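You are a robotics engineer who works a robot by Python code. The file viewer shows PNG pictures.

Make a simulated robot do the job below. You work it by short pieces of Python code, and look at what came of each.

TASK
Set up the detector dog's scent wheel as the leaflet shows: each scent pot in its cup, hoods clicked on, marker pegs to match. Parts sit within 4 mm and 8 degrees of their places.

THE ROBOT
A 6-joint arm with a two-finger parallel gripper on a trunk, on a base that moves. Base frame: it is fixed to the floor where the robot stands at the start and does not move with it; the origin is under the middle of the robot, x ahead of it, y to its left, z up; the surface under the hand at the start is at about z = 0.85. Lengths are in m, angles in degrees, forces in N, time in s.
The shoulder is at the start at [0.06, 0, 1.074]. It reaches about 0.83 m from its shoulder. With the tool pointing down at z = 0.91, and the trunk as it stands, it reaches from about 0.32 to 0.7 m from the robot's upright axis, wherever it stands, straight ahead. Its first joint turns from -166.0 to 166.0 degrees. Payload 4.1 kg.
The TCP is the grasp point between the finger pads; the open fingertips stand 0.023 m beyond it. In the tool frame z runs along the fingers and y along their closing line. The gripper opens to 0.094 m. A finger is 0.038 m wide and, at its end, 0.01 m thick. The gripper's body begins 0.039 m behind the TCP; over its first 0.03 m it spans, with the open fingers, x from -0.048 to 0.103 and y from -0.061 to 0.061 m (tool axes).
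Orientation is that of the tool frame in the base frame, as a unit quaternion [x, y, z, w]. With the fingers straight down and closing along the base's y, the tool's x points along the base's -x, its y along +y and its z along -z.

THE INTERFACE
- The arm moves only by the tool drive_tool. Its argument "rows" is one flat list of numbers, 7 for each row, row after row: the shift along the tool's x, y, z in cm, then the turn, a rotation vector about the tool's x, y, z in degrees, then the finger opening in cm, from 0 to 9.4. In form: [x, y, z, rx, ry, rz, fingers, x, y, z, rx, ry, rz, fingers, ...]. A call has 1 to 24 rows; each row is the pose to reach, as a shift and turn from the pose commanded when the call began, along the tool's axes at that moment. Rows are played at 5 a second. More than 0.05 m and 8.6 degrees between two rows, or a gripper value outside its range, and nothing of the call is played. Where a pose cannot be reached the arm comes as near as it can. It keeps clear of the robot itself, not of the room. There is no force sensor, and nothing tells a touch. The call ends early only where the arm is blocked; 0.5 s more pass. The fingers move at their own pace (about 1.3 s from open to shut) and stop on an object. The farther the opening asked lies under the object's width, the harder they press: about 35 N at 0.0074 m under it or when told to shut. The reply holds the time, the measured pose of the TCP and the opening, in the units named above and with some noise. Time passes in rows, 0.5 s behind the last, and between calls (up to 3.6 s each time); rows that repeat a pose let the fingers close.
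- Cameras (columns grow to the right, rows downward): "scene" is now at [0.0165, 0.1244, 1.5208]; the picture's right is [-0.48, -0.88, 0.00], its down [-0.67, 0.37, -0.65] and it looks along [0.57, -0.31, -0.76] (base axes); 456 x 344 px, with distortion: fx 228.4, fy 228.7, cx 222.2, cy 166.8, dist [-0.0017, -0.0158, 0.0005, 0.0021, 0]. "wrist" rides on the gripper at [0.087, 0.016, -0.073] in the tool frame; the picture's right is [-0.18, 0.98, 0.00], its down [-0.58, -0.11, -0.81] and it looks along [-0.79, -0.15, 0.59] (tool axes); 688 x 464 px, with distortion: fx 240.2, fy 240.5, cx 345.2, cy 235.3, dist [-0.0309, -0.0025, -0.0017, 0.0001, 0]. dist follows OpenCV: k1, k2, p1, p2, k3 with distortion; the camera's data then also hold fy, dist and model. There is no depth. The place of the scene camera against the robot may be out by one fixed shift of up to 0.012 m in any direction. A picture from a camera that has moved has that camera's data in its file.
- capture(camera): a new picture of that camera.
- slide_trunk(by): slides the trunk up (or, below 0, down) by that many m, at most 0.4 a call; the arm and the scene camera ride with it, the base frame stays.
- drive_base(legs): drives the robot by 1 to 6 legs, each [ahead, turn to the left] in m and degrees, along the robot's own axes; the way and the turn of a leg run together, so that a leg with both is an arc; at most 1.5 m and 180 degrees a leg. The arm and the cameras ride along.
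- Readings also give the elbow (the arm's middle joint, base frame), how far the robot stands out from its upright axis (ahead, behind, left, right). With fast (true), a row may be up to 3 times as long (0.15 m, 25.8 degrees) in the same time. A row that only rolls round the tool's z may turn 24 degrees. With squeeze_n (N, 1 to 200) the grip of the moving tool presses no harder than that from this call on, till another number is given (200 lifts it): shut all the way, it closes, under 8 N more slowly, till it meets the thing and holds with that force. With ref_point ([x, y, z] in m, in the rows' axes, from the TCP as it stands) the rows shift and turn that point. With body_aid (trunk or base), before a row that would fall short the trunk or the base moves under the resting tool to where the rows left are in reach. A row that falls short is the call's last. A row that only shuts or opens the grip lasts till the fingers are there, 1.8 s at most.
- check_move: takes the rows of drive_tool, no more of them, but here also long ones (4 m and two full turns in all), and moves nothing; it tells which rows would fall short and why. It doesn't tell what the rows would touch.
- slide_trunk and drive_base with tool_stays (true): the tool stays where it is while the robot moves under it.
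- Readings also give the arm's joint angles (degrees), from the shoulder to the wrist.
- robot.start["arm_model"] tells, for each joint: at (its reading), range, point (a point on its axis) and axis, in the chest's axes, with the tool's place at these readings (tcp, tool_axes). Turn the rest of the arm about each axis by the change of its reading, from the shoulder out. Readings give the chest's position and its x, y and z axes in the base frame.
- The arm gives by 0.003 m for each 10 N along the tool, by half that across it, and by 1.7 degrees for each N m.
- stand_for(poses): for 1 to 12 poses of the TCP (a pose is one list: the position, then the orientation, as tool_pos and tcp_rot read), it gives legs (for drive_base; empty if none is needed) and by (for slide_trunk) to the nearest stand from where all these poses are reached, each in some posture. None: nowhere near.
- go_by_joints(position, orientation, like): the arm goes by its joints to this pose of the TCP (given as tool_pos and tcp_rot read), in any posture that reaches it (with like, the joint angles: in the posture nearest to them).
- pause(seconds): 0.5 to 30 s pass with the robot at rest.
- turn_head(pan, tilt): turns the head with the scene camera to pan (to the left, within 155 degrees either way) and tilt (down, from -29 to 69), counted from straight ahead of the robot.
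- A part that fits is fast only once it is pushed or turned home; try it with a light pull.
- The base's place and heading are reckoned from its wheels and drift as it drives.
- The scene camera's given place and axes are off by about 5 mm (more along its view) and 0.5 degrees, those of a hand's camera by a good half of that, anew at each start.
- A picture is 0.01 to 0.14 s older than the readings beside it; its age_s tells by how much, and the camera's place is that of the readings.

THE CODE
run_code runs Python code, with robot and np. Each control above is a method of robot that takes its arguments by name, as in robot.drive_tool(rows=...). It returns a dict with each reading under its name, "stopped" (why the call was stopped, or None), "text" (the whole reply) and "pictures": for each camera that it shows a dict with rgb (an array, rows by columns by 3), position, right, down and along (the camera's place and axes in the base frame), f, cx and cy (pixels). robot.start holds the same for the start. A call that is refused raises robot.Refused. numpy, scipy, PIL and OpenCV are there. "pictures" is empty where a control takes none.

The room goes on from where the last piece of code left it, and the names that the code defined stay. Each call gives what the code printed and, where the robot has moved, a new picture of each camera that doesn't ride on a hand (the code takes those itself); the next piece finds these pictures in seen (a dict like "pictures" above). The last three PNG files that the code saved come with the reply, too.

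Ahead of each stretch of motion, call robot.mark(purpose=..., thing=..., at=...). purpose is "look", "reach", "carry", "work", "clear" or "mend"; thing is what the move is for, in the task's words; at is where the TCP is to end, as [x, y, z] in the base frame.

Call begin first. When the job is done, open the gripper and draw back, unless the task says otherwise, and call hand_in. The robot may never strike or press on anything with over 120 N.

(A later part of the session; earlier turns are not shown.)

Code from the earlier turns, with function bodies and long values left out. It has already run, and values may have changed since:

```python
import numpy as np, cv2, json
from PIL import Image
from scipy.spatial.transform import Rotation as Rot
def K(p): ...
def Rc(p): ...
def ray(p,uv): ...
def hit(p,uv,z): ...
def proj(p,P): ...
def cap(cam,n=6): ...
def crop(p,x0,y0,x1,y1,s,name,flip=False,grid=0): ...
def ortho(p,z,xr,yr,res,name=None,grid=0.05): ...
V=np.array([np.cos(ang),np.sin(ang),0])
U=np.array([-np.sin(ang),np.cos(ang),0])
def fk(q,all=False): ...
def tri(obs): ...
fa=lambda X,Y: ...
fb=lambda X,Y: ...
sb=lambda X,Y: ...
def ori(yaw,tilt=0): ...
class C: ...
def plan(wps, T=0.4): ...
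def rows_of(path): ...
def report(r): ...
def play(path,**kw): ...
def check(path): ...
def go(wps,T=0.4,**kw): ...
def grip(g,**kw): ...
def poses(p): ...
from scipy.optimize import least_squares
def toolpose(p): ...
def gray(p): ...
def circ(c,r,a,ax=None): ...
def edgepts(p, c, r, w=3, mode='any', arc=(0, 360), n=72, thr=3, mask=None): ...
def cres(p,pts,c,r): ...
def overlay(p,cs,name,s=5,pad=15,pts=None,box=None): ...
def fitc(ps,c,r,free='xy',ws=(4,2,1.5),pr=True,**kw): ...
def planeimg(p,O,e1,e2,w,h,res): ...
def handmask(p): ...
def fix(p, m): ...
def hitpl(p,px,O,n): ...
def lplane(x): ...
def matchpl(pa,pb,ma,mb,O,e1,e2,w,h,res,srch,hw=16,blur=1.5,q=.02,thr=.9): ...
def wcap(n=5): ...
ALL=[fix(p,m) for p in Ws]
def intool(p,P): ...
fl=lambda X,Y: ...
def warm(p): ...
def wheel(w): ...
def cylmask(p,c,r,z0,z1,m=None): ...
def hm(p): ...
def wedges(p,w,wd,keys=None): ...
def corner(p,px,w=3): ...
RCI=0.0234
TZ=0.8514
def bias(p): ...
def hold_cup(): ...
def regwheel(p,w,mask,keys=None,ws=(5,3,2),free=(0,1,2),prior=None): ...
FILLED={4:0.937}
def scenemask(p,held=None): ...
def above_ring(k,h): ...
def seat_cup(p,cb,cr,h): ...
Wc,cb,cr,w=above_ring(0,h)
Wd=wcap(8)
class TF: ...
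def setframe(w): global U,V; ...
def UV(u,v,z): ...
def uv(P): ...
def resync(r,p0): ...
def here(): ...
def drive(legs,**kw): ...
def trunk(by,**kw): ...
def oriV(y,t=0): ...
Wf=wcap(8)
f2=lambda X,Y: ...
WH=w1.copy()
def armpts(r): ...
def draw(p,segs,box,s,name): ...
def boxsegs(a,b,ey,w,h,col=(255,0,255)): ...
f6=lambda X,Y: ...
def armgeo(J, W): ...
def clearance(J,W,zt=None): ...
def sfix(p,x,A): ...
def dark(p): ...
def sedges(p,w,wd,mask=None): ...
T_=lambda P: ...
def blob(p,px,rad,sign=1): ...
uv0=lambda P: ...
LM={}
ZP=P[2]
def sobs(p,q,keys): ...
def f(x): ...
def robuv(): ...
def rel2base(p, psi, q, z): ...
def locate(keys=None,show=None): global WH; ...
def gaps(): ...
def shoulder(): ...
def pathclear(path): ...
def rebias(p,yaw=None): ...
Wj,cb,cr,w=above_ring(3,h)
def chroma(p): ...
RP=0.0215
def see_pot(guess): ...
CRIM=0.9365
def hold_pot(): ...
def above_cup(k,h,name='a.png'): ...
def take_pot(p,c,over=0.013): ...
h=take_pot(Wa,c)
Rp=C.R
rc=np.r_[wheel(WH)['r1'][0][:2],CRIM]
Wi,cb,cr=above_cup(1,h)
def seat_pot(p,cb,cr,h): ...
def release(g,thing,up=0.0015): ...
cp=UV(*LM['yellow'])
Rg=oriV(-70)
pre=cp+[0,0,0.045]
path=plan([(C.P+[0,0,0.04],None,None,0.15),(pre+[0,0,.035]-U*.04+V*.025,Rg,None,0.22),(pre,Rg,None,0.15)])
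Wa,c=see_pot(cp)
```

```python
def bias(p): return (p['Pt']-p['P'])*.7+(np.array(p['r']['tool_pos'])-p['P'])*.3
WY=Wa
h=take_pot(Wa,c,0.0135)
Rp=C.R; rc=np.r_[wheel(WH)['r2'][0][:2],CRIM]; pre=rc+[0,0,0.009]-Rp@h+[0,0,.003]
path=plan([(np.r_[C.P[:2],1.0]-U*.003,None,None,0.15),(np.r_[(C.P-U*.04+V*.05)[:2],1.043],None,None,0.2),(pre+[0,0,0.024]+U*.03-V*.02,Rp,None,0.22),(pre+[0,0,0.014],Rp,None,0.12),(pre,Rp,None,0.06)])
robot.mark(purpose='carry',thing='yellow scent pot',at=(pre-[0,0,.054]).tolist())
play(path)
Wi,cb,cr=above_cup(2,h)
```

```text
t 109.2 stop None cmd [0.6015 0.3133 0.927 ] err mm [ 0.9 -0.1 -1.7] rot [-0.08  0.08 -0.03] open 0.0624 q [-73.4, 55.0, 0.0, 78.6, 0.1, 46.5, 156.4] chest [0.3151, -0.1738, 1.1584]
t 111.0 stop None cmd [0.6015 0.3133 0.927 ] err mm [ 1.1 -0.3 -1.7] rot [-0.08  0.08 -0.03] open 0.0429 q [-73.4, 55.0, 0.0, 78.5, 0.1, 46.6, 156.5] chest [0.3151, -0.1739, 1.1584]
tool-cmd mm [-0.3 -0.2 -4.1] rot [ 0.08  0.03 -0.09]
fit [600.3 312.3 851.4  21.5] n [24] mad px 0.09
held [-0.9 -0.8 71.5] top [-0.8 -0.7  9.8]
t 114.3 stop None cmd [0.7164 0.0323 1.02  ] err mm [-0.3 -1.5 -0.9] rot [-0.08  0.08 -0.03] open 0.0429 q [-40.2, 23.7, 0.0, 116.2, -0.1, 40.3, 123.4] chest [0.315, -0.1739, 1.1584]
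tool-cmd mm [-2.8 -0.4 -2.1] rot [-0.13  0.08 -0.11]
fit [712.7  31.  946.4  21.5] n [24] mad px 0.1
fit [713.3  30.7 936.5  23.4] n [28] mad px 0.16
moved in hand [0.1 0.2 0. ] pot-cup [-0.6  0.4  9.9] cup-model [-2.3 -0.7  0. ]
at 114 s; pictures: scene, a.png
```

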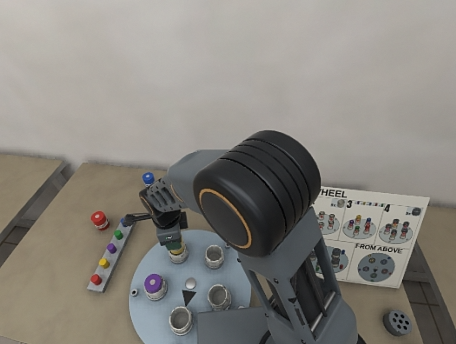

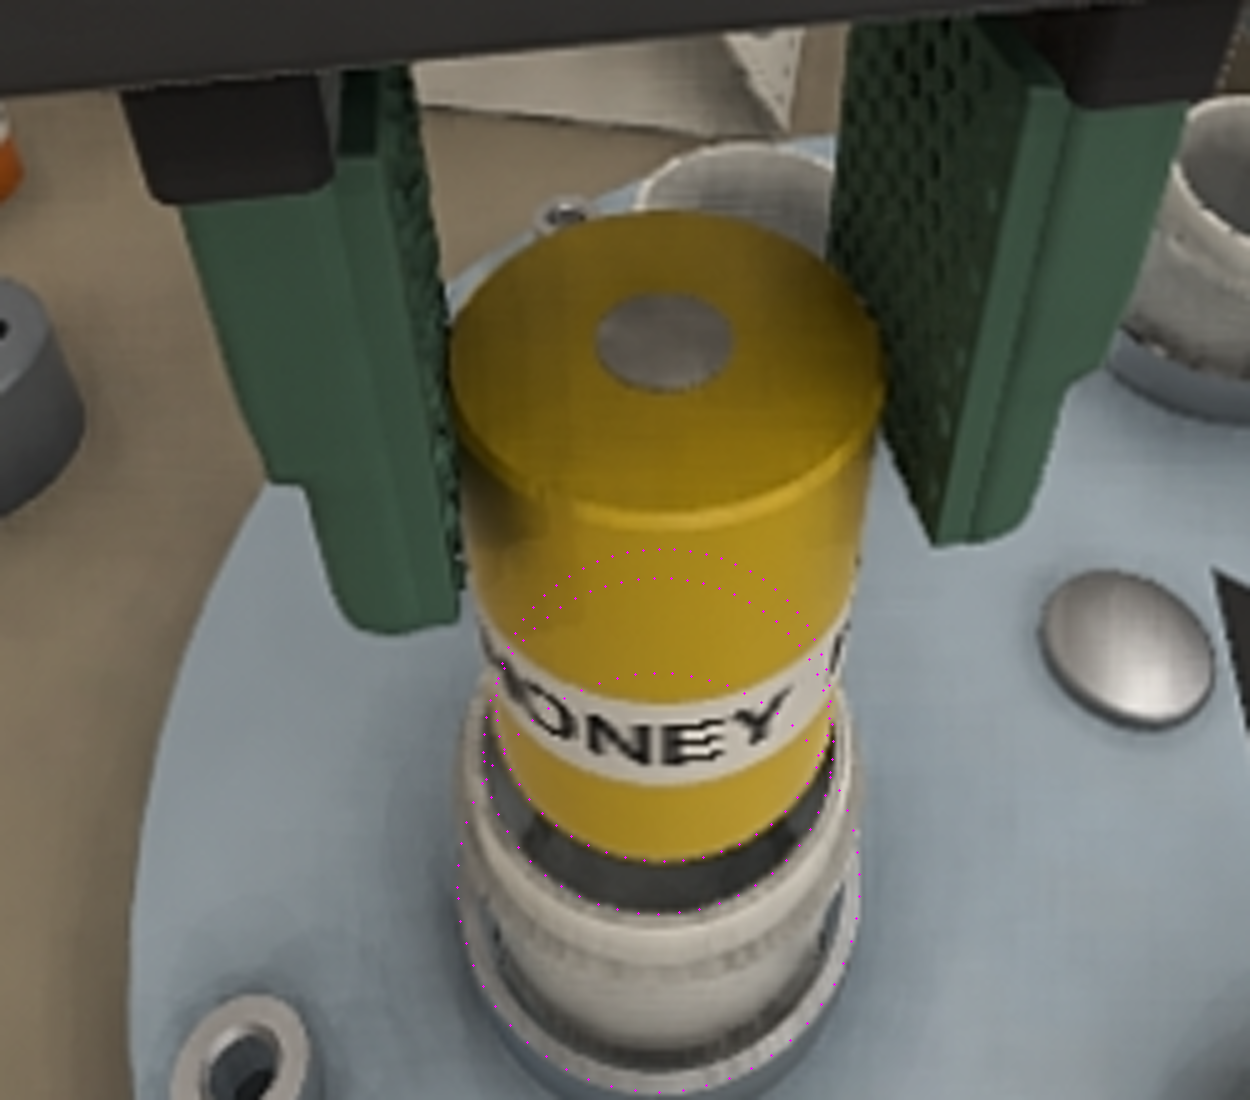

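```python
z,ds=seat_pot(Wi,cb,cr,h)
assert z<0.8945
FILLED[2]=0.954
release(6.2,'yellow scent pot')
go([(C.P+[0,0,0.055],None,None,0.15)])
Wk=wcap(6); crop(Wk,0,0,688,300,2,'a.png',flip=True)
LM0=dict(LM)
for k in('yellow','purple'): LM.pop(k)
def resync(r,p0):
    p=cap('wrist',1); Pt,Rt=toolpose(p)
    dh=r['robot x, y, heading'][2]-C.last['robot x, y, heading'][2]
    dR=Rt@p0['Rt'].T; yaw=np.degrees(np.arctan2(dR[1,0],dR[0,0])); Rz=Rot.from_euler('z',yaw,degrees=True).as_matrix()
    z=C.P[2]+(Pt[2]-p0['Pt'][2] if abs(Pt[2]-p0['Pt'][2])>.005 else 0)
    C.P=Pt-Rz@(p0['Pt']-C.P); C.P[2]=z; C.R=Rz@C.R; C.last=r
    print('t',r['t'],r['stopped'],'turned',round(yaw,2),round(dh,2),'tcp',uv(C.P),'chest',r['chest position'])
BPOS=robuv(); print(BPOS)
robot.mark(purpose='reach',thing='green scent pot',at=UV(*LM['green']).tolist())
r=drive([[-0.21,0]])
q=locate(keys=['green','red','orange','blue','s0','s4','s3'],show='c.png')
```

```text
t 116.0 stop None cmd [0.7169 0.0319 0.9643] err mm [-0.3 -1.1  0.9] rot [ 0.08  0.08 -0.03] open 0.0429 q [-39.9, 31.1, 0.0, 116.5, 0.3, 32.5, 122.8] chest [0.3149, -0.1738, 1.1585]
tool-cmd mm [-0.7 -0.7 -0.7] rot [ 0.16  0.11 -0.03]
foot z 0.8922 top shift in hand [ 0.1 -0.   0. ]
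t 116.9 stop None cmd [0.7169 0.0319 0.9658] err mm [-0.3 -1.2 -0.8] rot [ 0.08  0.08 -0.03] open 0.0616 q [-40.0, 31.1, 0.0, 116.5, 0.2, 32.5, 122.9] chest [0.3151, -0.1739, 1.1584]
t 118.1 stop None cmd [0.7169 0.0319 1.0208] err mm [ 0.7  1.5 -2.9] rot [ 0.08  0.08 -0.03] open 0.0616 q [-40.0, 23.9, 0.0, 115.8, 0.2, 40.3, 123.0] chest [0.3152, -0.1739, 1.1584]
tool-cmd mm [-0.7  1.3 -2. ] rot [ 0.17  0.04 -0.2 ]
(array([-0.051 ,  0.3664]), np.float64(13.086582898480627))
t 119.8 None turned -0.15 -0.2 tcp [0.2374 0.4667 1.0208] chest [0.111, -0.1442, 1.1582]
wheel [626.58   3.43 158.52] shift [ 6.28 -3.07 -0.13] mad 0.21 {'green': [0.0, -0.1], 'red': [-1.4, -0.4], 'orange': [2.8, 1.2], 'blue': [0.4, 1.5], 's0': [0.1, -0.0], 's4': [-3.4, 1.8], 's3': [-0.0, 0.0]}
robot (array([-0.0972,  0.1589]), np.float64(13.005275611535936))
at 120 s; pictures: scene, b.png, a.png, c.png
```

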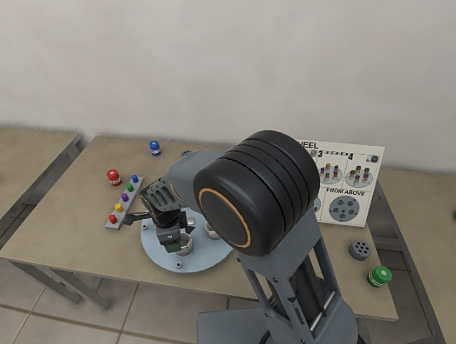

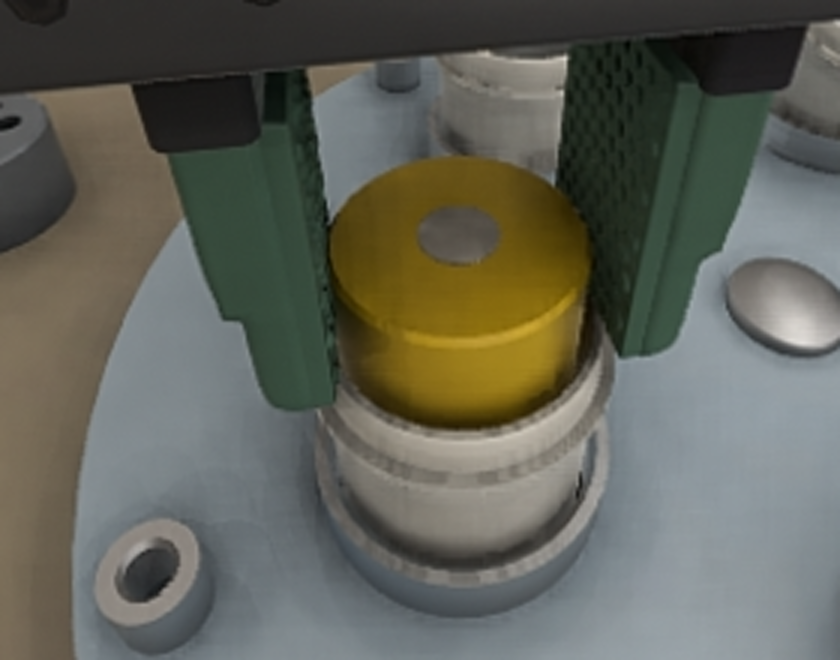

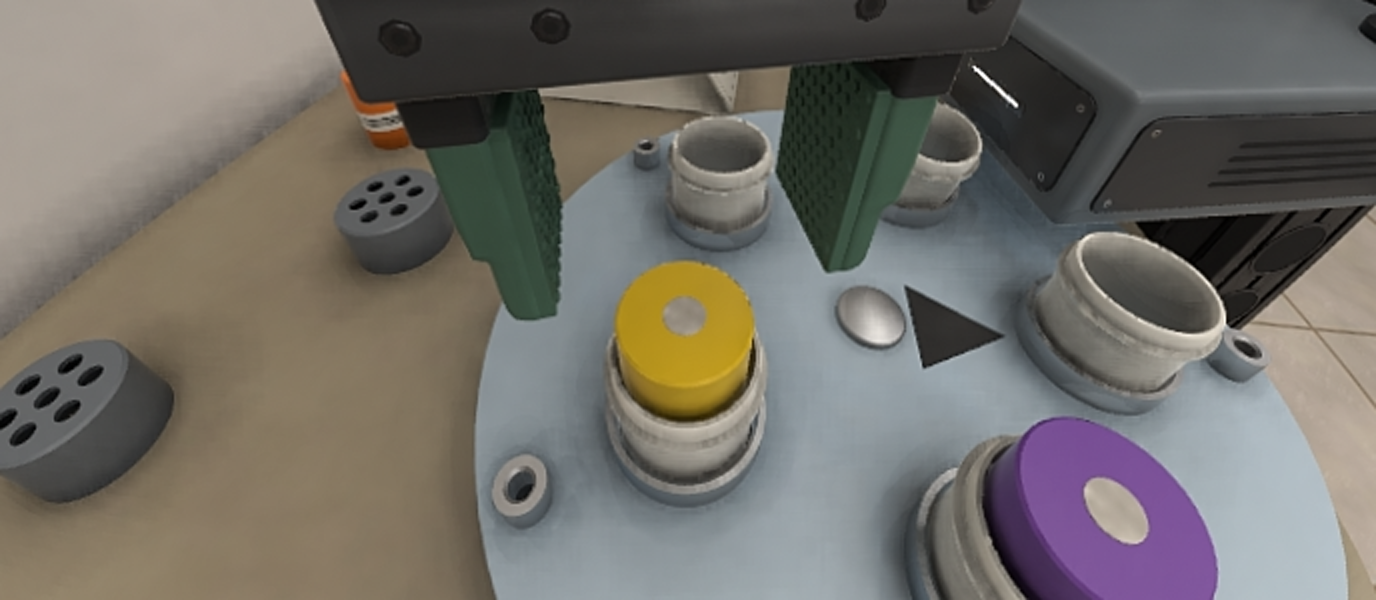

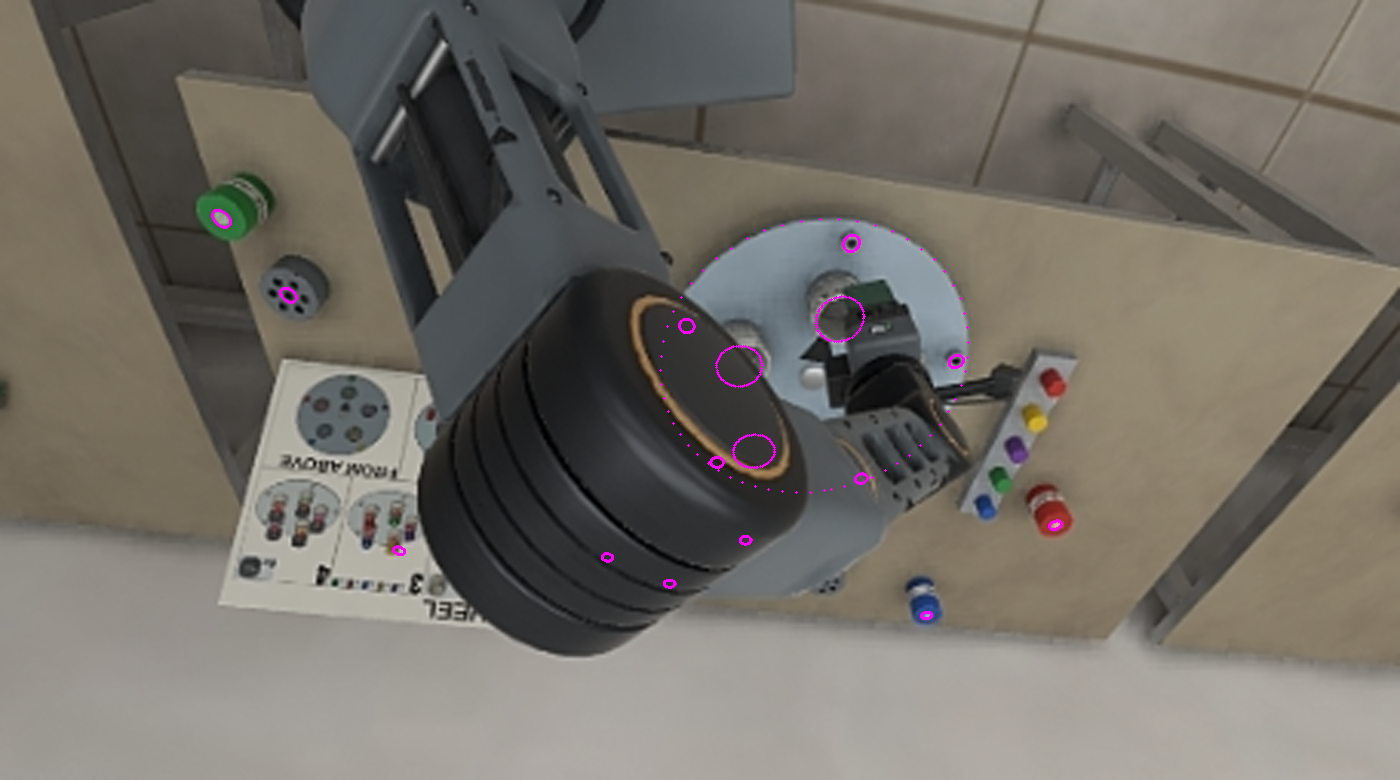

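```python
cp=UV(*LM['green']); Rg=oriV(-80); pre=cp+[0,0,0.046]
path=plan([(UV(-0.07,0.535,1.01),oriV(-75),None,0.23),(pre+[0,0,.025]+U*.04,Rg,None,0.23),(pre,Rg,None,0.15)])
print(len(path),check(path))
play(path)
Wa,c=see_pot(cp)
```

```text
17 every row is in reach
t 123.7 stop None cmd [ 0.3042 -0.5248  0.959 ] err mm [-3.1  2.9 -4.8] rot [ 0.07 -0.09 -0.05] open 0.0616 q [61.9, 31.4, 0.0, 118.7, 0.1, 29.9, 31.1] chest [0.109, -0.1449, 1.1564]
tool-cmd mm [-3.3  2.7 -5.7] rot [ 0.28 -0.2  -0.15]
fit [ 303.  -521.3  913.    21.5] n [34] mad px 0.11
dot-edge [-0.2 -0.3  0. ] uv [-0.3795  0.4743  0.913 ]
at 124 s; pictures: scene, a.png
```

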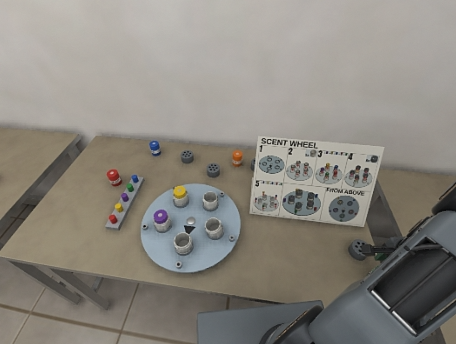

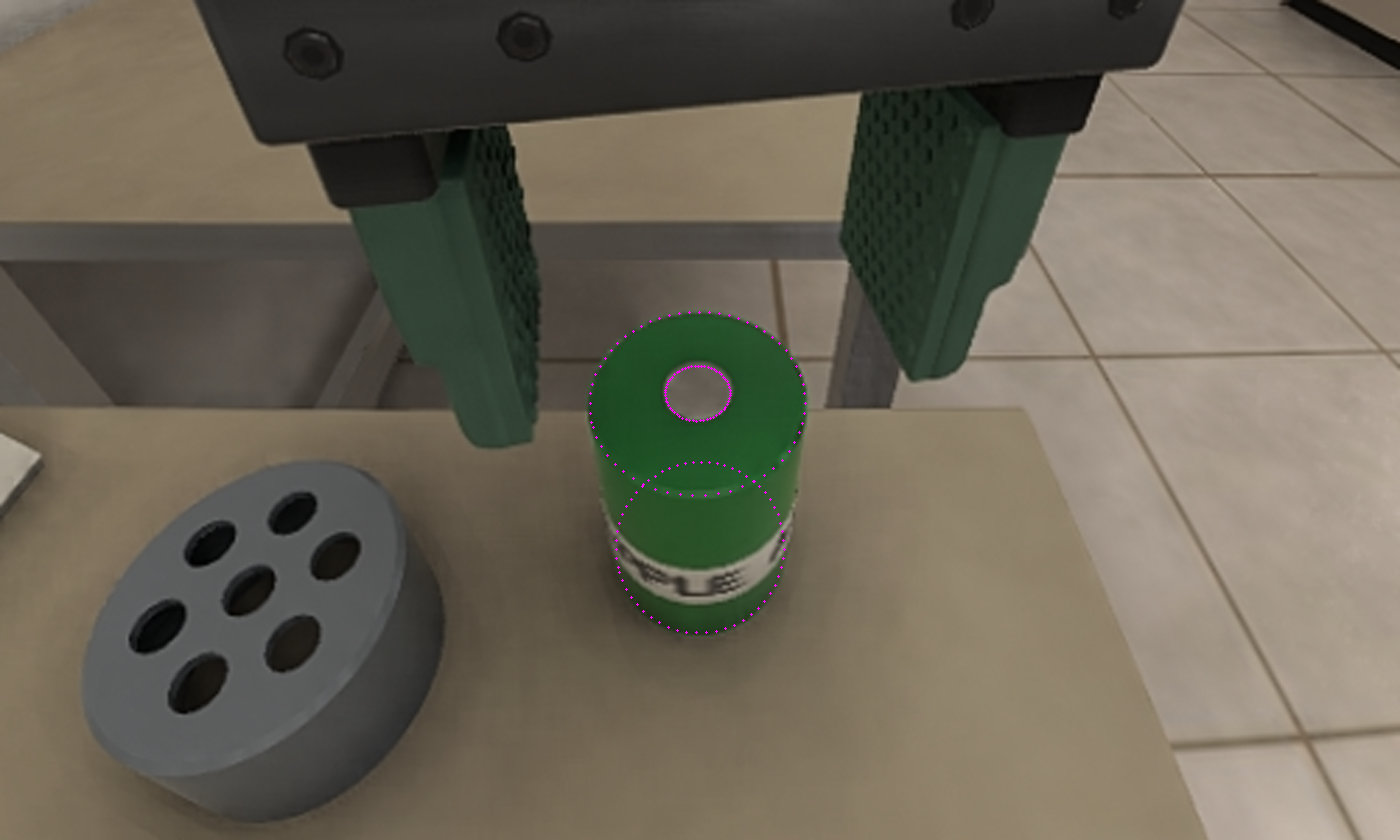

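```python
WG=Wa
h=take_pot(Wa,c,0.0135)
Rp=oriV(-72); rc=np.r_[wheel(WH)['r0'][0][:2],CRIM]; pre=rc+[0,0,0.010]-Rp@h+[0,0,.004]
path=plan([(C.P+[0,0,.05],None,None,0.15),(UV(-0.07,0.53,1.04),oriV(-76),None,0.23),(pre+[0,0,0.022]-U*.03,Rp,None,0.23),(pre+[0,0,0.014],Rp,None,0.12),(pre,Rp,None,0.06)])
print(len(path),check(path))
robot.mark(purpose='carry',thing='green scent pot',at=(pre-[0,0,.055]).tolist())
play(path)
Wi,cb,cr=above_cup(0,h)
```

```text
t 124.9 stop None cmd [ 0.3061 -0.5242  0.928 ] err mm [-2.6  2.3 -4.9] rot [ 0.07 -0.09 -0.05] open 0.0616 q [61.7, 36.2, 0.0, 117.9, 0.0, 26.0, 31.4] chest [0.1089, -0.1449, 1.1564]
t 126.3 stop None cmd [ 0.3061 -0.5242  0.928 ] err mm [-2.5  2.1 -5.2] rot [ 0.07 -0.09 -0.05] open 0.043 q [61.7, 36.2, 0.0, 117.9, 0.0, 25.9, 31.4] chest [0.109, -0.1449, 1.1564]
tool-cmd mm [-3.3  2.3 -5.1] rot [ 0.18 -0.05 -0.19]
fit [ 302.  -521.5  851.4   21.5] n [24] mad px 0.09
held [-0.  -0.8 71.5] top [ 0.4 -1.1  9.9]
19 every row is in reach
t 130.5 stop None cmd [0.5358 0.0395 1.022 ] err mm [-2.4  3.  -2.2] rot [ 0.16 -0.   -0.42] open 0.043 q [-36.3, 25.0, 0.0, 113.7, 0.1, 41.2, 121.5] chest [0.109, -0.1448, 1.1564]
tool-cmd mm [-2.2  1.7 -2.9] rot [ 0.22 -0.16 -0.33]
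fit [533.   41.8 947.6  21.5] n [24] mad px 0.2
fit [533.2  40.2 936.5  23.4] n [30] mad px 0.17
moved in hand [0.  0.3 0. ] pot-cup [-0.3  1.6 11.1] cup-model [-1.7  0.7  0. ]
at 131 s; pictures: scene, a.png
```

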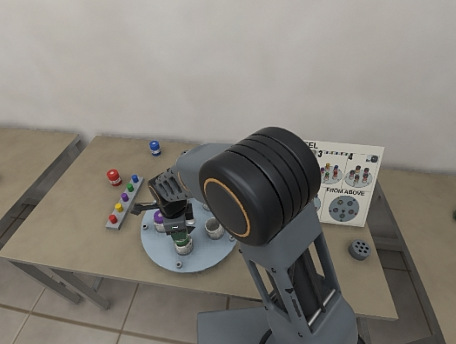

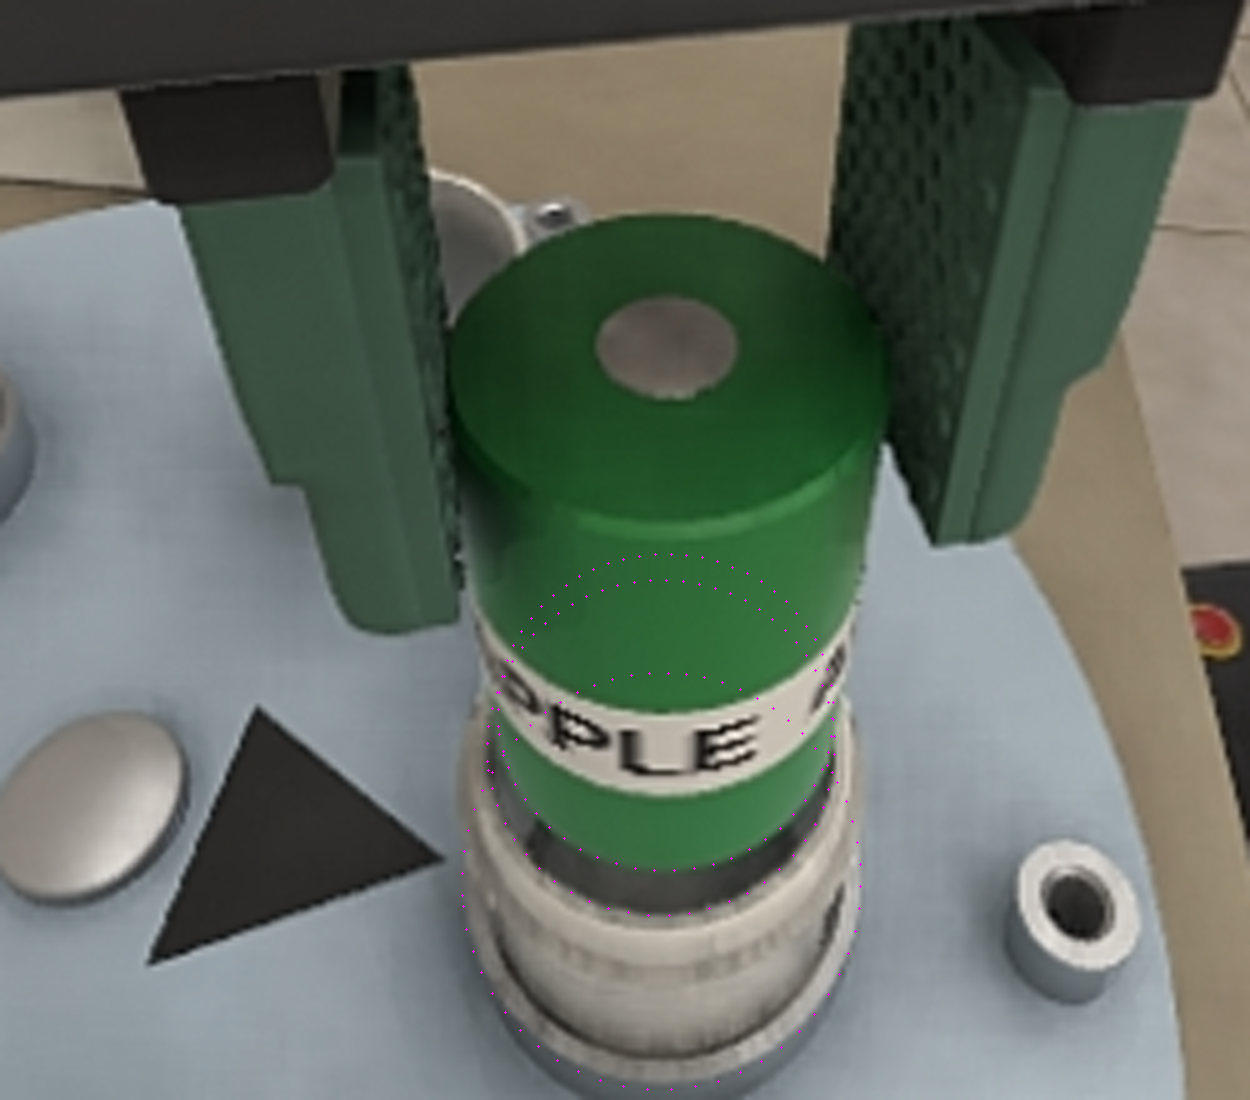

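```python
z,ds=seat_pot(Wi,cb,cr,h)
assert z<0.8945
FILLED[0]=0.954
release(6.2,'green scent pot')
go([(C.P+[0,0,0.058],None,None,0.15)])
Wk=wcap(6); LM.pop('green'); C.P[2]-=0.002; rebias(Wk,-0.2)
p,psi=robuv(); print(p,psi)
d=np.array([0.34,0.199])-p; b=np.degrees(np.arctan2(*d))
legs=[[0,b-psi],[float(np.hypot(*d)),0],[0.124,3-b]]; print(legs)
robot.mark(purpose='reach',thing='red scent pot',at=UV(*LM['red']).tolist())
r=drive(legs)
q=locate(keys=['red','orange','blue','s0','s4','s3','s1','s2'],show='c.png')
```

```text
t 132.3 stop None cmd [0.536  0.0379 0.9652] err mm [-0.5  2.  -1.6] rot [ 0.16 -0.   -0.42] open 0.043 q [-35.9, 32.5, 0.0, 114.1, 0.1, 33.4, 121.2] chest [0.1087, -0.1449, 1.1565]
tool-cmd mm [-1.6  1.4 -2. ] rot [ 0.16  0.01 -0.43]
foot z 0.8917 top shift in hand [0.1 0.3 0. ]
t 133.6 stop None cmd [0.536  0.0379 0.9667] err mm [-0.7  1.9 -2.9] rot [ 0.08  0.08 -0.42] open 0.0618 q [-36.0, 32.5, 0.0, 114.0, 0.1, 33.5, 121.3] chest [0.1091, -0.1447, 1.1564]
t 134.8 stop None cmd [0.536  0.0379 1.0247] err mm [-1.   1.8 -1.9] rot [ 0.16 -0.   -0.42] open 0.0618 q [-36.0, 24.5, 0.0, 113.7, 0.1, 41.8, 121.2] chest [0.109, -0.1448, 1.1564]
tool-cmd mm [-1.7  0.5 -3. ] rot [ 0.09 -0.11 -0.47]
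[-0.0985  0.1573] 13.010946348397088
[[0, np.float64(71.55673768974162)], [0.4404783082059774, 0], [0.124, np.float64(-81.56768403813871)]]
t 144.1 None turned -9.04 -9.1 tcp [0.6834 0.6469 1.0227] chest [0.4001, 0.2929, 1.1586]
wheel [617.6   -4.47 158.6 ] shift [-8.98 -7.9   0.08] mad 0.15 {'red': [-0.7, -0.6], 'orange': [-0.1, 0.3], 'blue': [0.8, -4.2], 's0': [-2.8, -0.2], 's4': [-0.0, -0.1], 's3': [0.2, -0.2], 's1': [4.0, -0.5], 's2': [1.2, 0.9]}
robot (array([0.426 , 0.2759]), np.float64(3.8568376265440882))
at 144 s; pictures: scene, b.png, c.png
```

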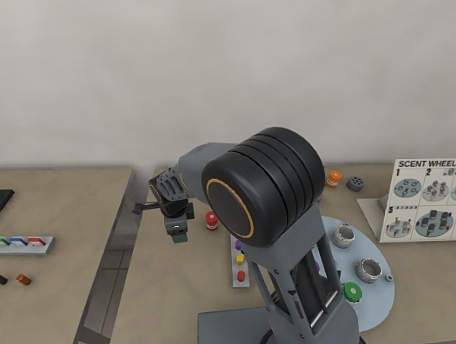

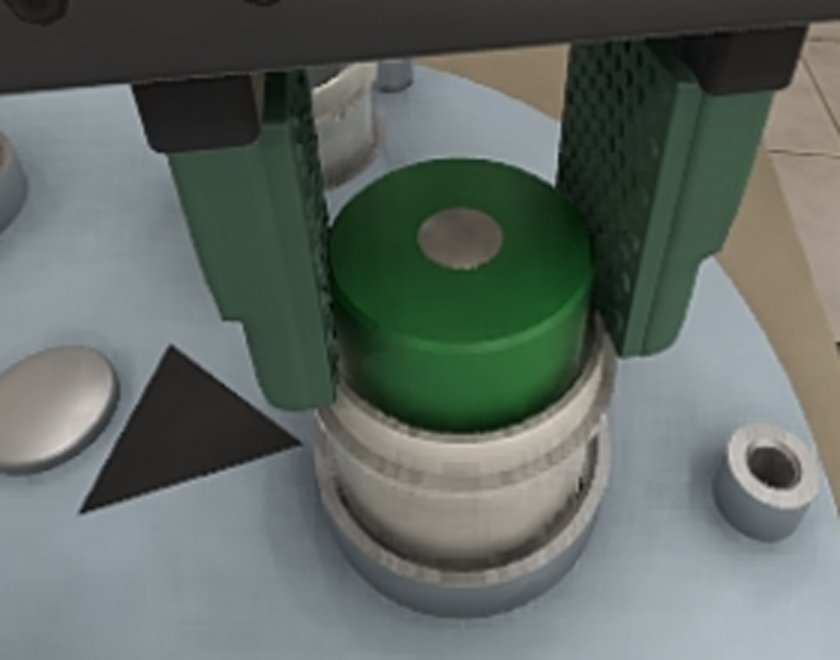

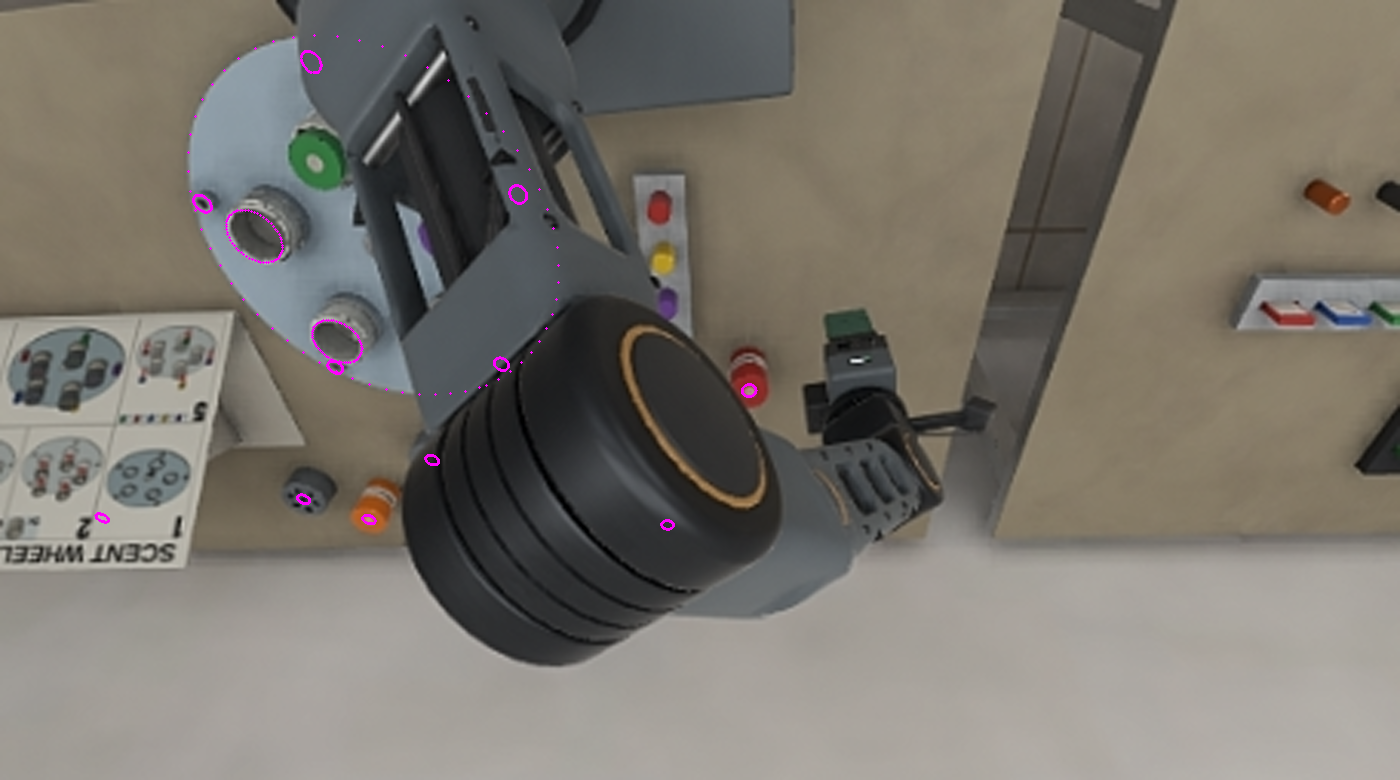

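```python
cp=UV(*LM['red']); Rg=oriV(-81); pre=cp+[0,0,0.046]
play(plan([(pre+[0,0,.02]+U*.01-V*.012,Rg,None,0.2),(pre,Rg,None,0.12)]))
Wa,c=see_pot(cp)
```

```text
t 145.9 stop None cmd [0.9062 0.2867 0.959 ] err mm [1.3 0.2 0.7] rot [ 0.02  0.16 -0.19] open 0.0618 q [-18.8, 37.5, 0.0, 105.5, 0.1, 37.1, 104.0] chest [0.3999, 0.293, 1.1586]
tool-cmd mm [ 0.1 -0.  -0.9] rot [ 0.13 -0.03 -0.36]
fit [906.7 288.1 913.   21.5] n [34] mad px 0.1
dot-edge [-0.2  0.1  0. ] uv [0.6043 0.7498 0.913 ]
at 146 s; pictures: scene, a.png
```

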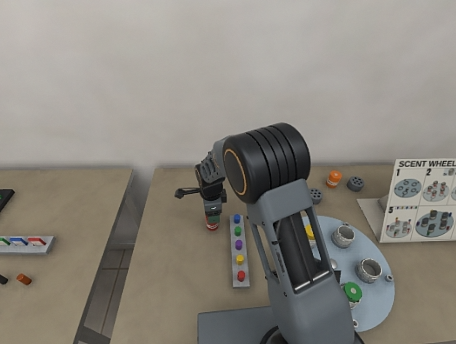

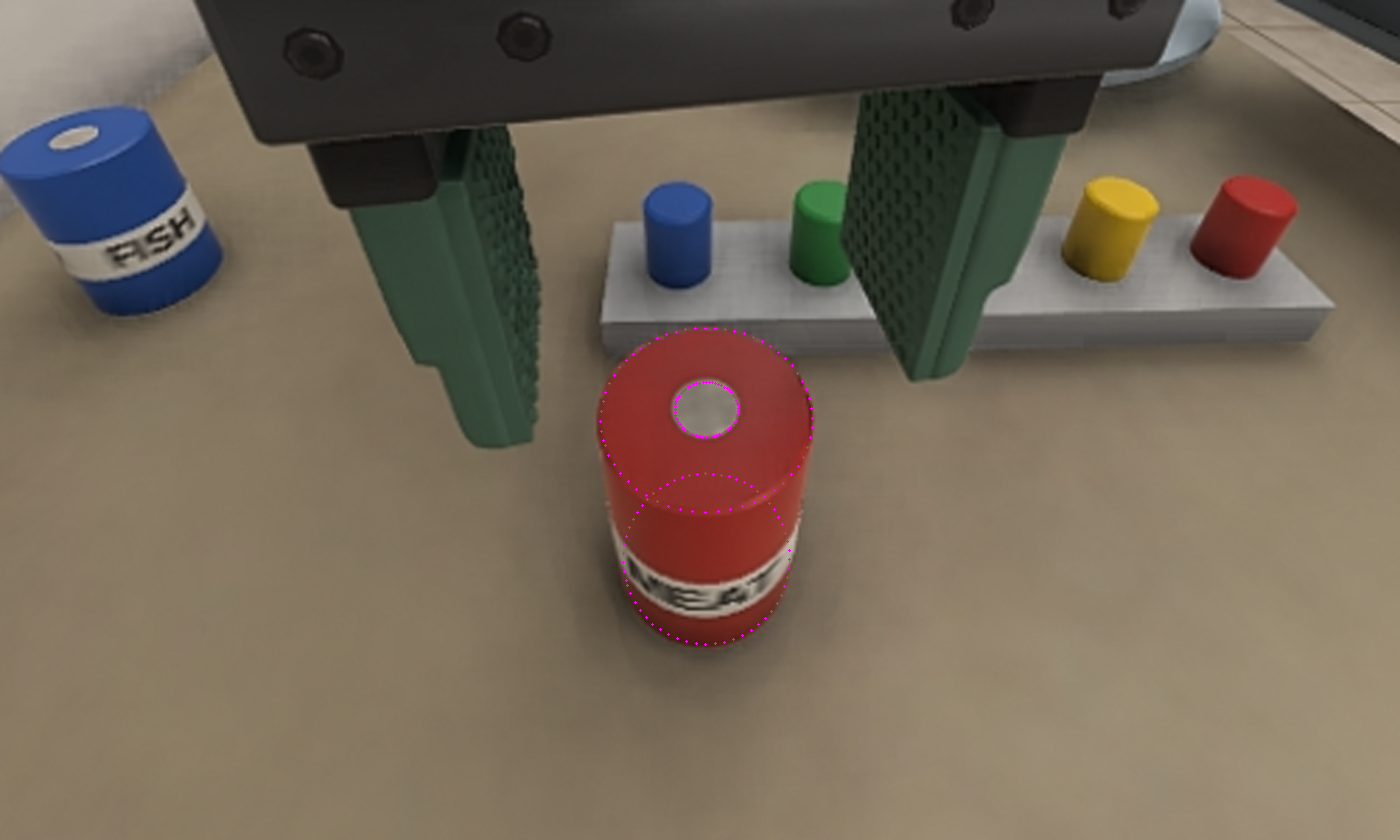

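```python
WR=Wa; LM['blue']=uv(hit(Wa,blob(Wa,[600-73/2.8,300-137/2.8],10),ZP)); print(LM['blue'])
h=take_pot(Wa,c,0.0135)
Rp=C.R; rc=np.r_[wheel(WH)['r4'][0][:2],CRIM]; pre=rc+[0,0,0.010]-Rp@h+[0,0,.001]
path=plan([(C.P+[0,0,.065],None,None,0.15),(UV(0.50,0.715,1.043),None,None,0.22),(pre+[0,0,0.025]+U*.03+V*.013,Rp,None,0.23),(pre+[0,0,0.014],Rp,None,0.12),(pre,Rp,None,0.06)])
print(len(path),check(path))
robot.mark(purpose='carry',thing='red scent pot',at=(pre-[0,0,.055]).tolist())
play(path)
Wi,cb,cr=above_cup(4,h)
```

```text
[0.4889 0.9652 0.913 ]
t 147.1 stop None cmd [0.9061 0.2881 0.923 ] err mm [1.1 0.5 0.1] rot [-0.05  0.25  0.13] open 0.0618 q [-19.0, 42.5, 0.0, 104.7, 0.0, 32.9, 103.8] chest [0.3998, 0.293, 1.1586]
t 148.8 stop None cmd [0.9061 0.2881 0.923 ] err mm [1.1 0.3 0. ] rot [ 0.    0.   -0.19] open 0.0432 q [-19.0, 42.5, 0.0, 104.8, 0.0, 32.9, 104.2] chest [0.3997, 0.293, 1.1586]
tool-cmd mm [-0.3  0.9  0.2] rot [ 0.08  0.04 -0.38]
fit [904.8 289.1 851.4  21.5] n [24] mad px 0.15
held [-0.3 -0.9 71.8] top [-1.5 -1.5 10.2]
18 every row is in reach
t 152.7 stop None cmd [ 0.556  -0.0805  1.0193] err mm [-1.1  0.1 -0.4] rot [-0.07  0.09 -0.19] open 0.0432 q [57.1, 18.9, 0.0, 123.8, -0.2, 37.3, 28.2] chest [0.3996, 0.2929, 1.1586]
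tool-cmd mm [-0.   0.7 -1.6] rot [ 0.    0.03 -0.34]
fit [555.1 -79.8 945.9  21.5] n [24] mad px 0.13
fit [557.2 -78.2 936.5  23.4] n [5] mad px 0.08
moved in hand [0.1 0.  0. ] pot-cup [-2.1 -1.6  9.4] cup-model [2.1 2.4 0. ]
at 153 s; pictures: scene, a.png
```

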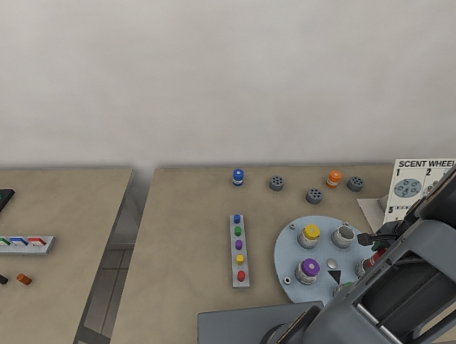

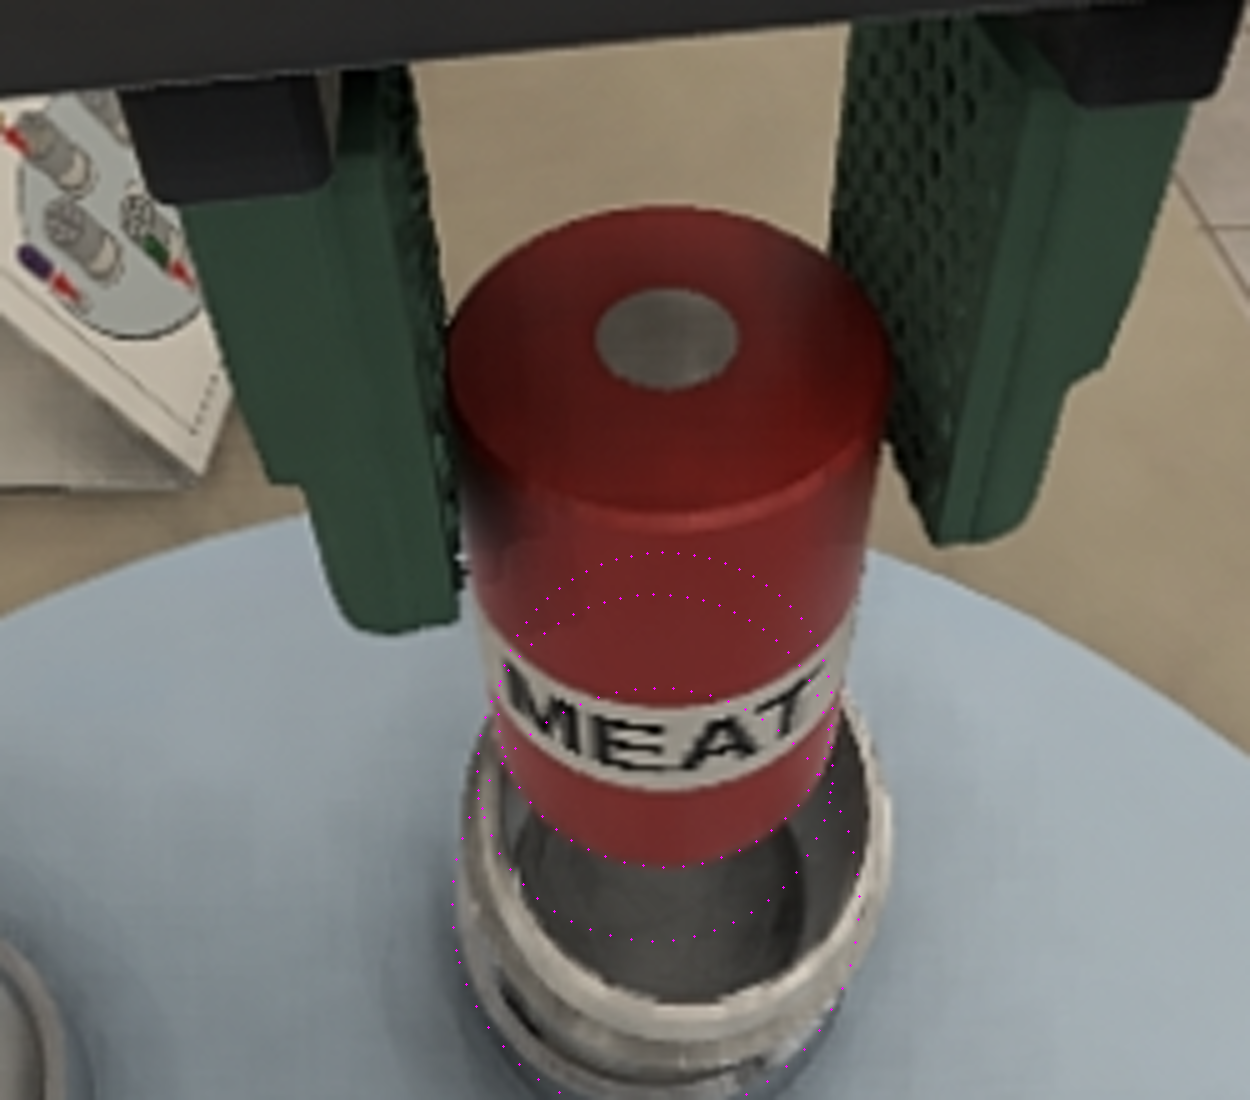

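```python
f5=lambda X,Y:[480-(X+.5)/5-.5,270-(Y+.5)/5-.5]
P3=hit(Wi,[f5(500,820),f5(690,1003),f5(868,820)],CRIM)
s=least_squares(lambda c: np.linalg.norm(P3[:,:2]-c,axis=1)-RCI,P3[:,:2].mean(0)-U[:2]*.01)
cr,_,E=fitc(Wi,np.r_[s.x,CRIM],RCI,'xy',ws=(4,3,2),mode='in',thr=3,arc=(-85,85))
rc=wheel(WH)['r4'][0]; w=WH.copy(); w[:2]+=(cr-rc)[:2]*1000
w=regwheel(Wi,w,scenemask(Wi,(cb,.023)),ws=(4,3,2)); print(((cb-cr)*1000).round(1),((cr-wheel(w)['r4'][0])*1000).round(1))
overlay(Wi,[(cb,RP),(cr,RCI)]+list(wheel(w).values()),'a.png',box=(60,0,660,300))
WH=w; setframe(WH); print(robuv())
```

```text
fit [556.1 -70.8 936.5  23.4] n [32] mad px 0.29
wheel [619.11  -2.88 158.45] {'r4': 19, 'disc': 46} 0.19
[-1.  -9.   9.4] [-0.3  8.  37.4]
(array([0.4229, 0.2741]), np.float64(4.0677734017645015))
at 153 s; pictures: a.png
```

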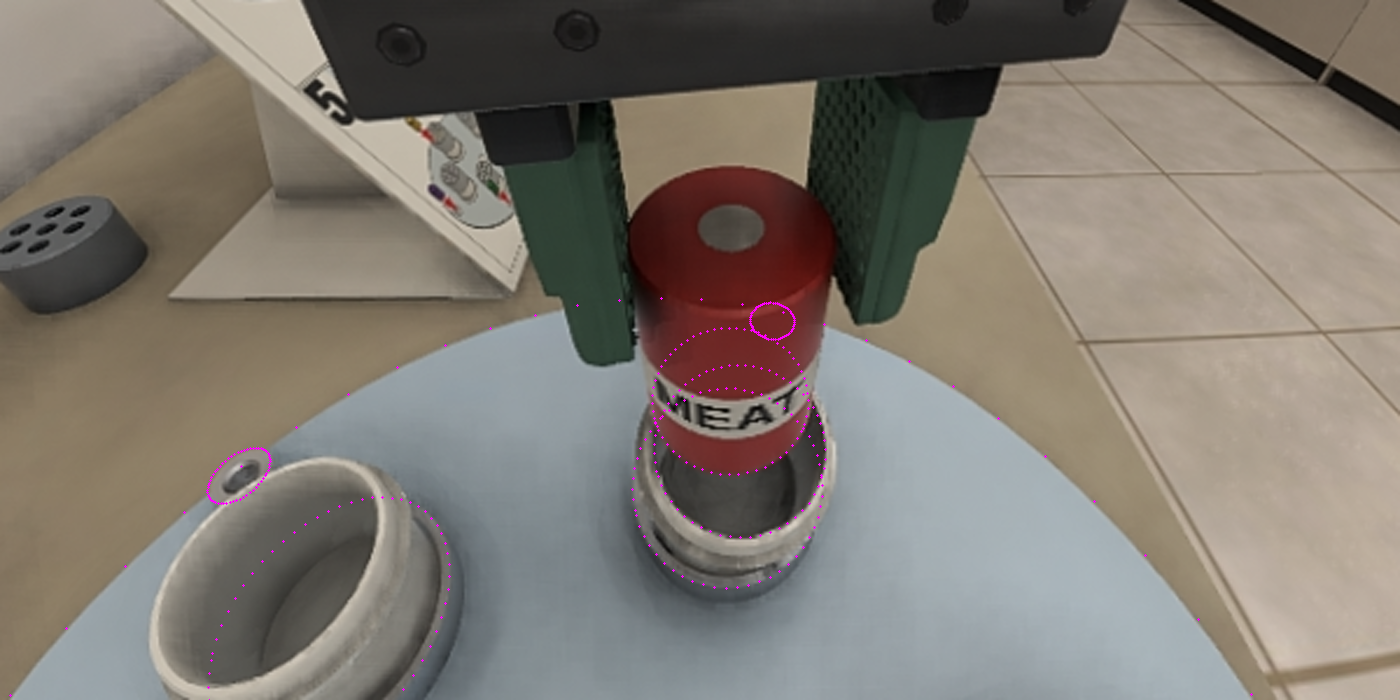

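```python
crop(Wi,280,25,410,150,9,'a.png',flip=True)
tiles=[]
def tile(p,P,hw,name):
    x,y=proj(p,P).round().astype(int); G=np.pad(p['rgb'],((200,200),(200,200),(0,0)))
    t=cv2.resize(G[y+200-hw:y+200+hw,x+200-hw:x+200+hw],(460,460),interpolation=cv2.INTER_CUBIC)[::-1,::-1].copy()
    cv2.putText(t,name,(5,20),0,.7,(255,255,0),2); return t
def W_(x,y,z=0.915): return np.array([x/1000,y/1000,z])
T_=[tile(Wc,W_(566.5,-72),70,'t38'),tile(Wd,W_(566.5,-72),50,'t42'),tile(Wf,W_(562,-70),50,'t52'),tile(Wj,W_(558,-70),75,'t78'),tile(ALL[-1-0],W_(556,-79),60,'now'),tile(Wk,W_(563,-72),60,'t135')]
Image.fromarray(np.vstack([np.hstack(T_[:3]),np.hstack(T_[3:])])).save('b.png')
for nm,p,c0 in[('t42',Wd,[566.5,-72]),('t52',Wf,[562,-70]),('t78',Wj,[558,-70])]:
    try:
        c1,_,_=fitc(p,W_(*c0,CRIM),RCI,'xy',ws=(10,5,2),mode='in',thr=3,pr=False)
        c2,_,_=fitc(warm(p),W_(*c0,.8991),.0306,'xy',ws=(6,3,2),mode='out',thr=3,arc=(-70,70),pr=False)
        print(nm,(c1*1000).round(1),(c2*1000).round(1))
    except Exception as e: print(nm,e)
crop(q,335,245,400,300,14,'c.png')
```

```text
t42 [564.7 -63.2 936.5] [564.5 -75.1 899.1]
t52 [561.9 -70.6 936.5] [555.2 -72.  899.1]
t78 [553.5 -68.5 936.5] [558.5 -68.9 899.1]
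at 153 s; pictures: a.png, b.png, c.png
```

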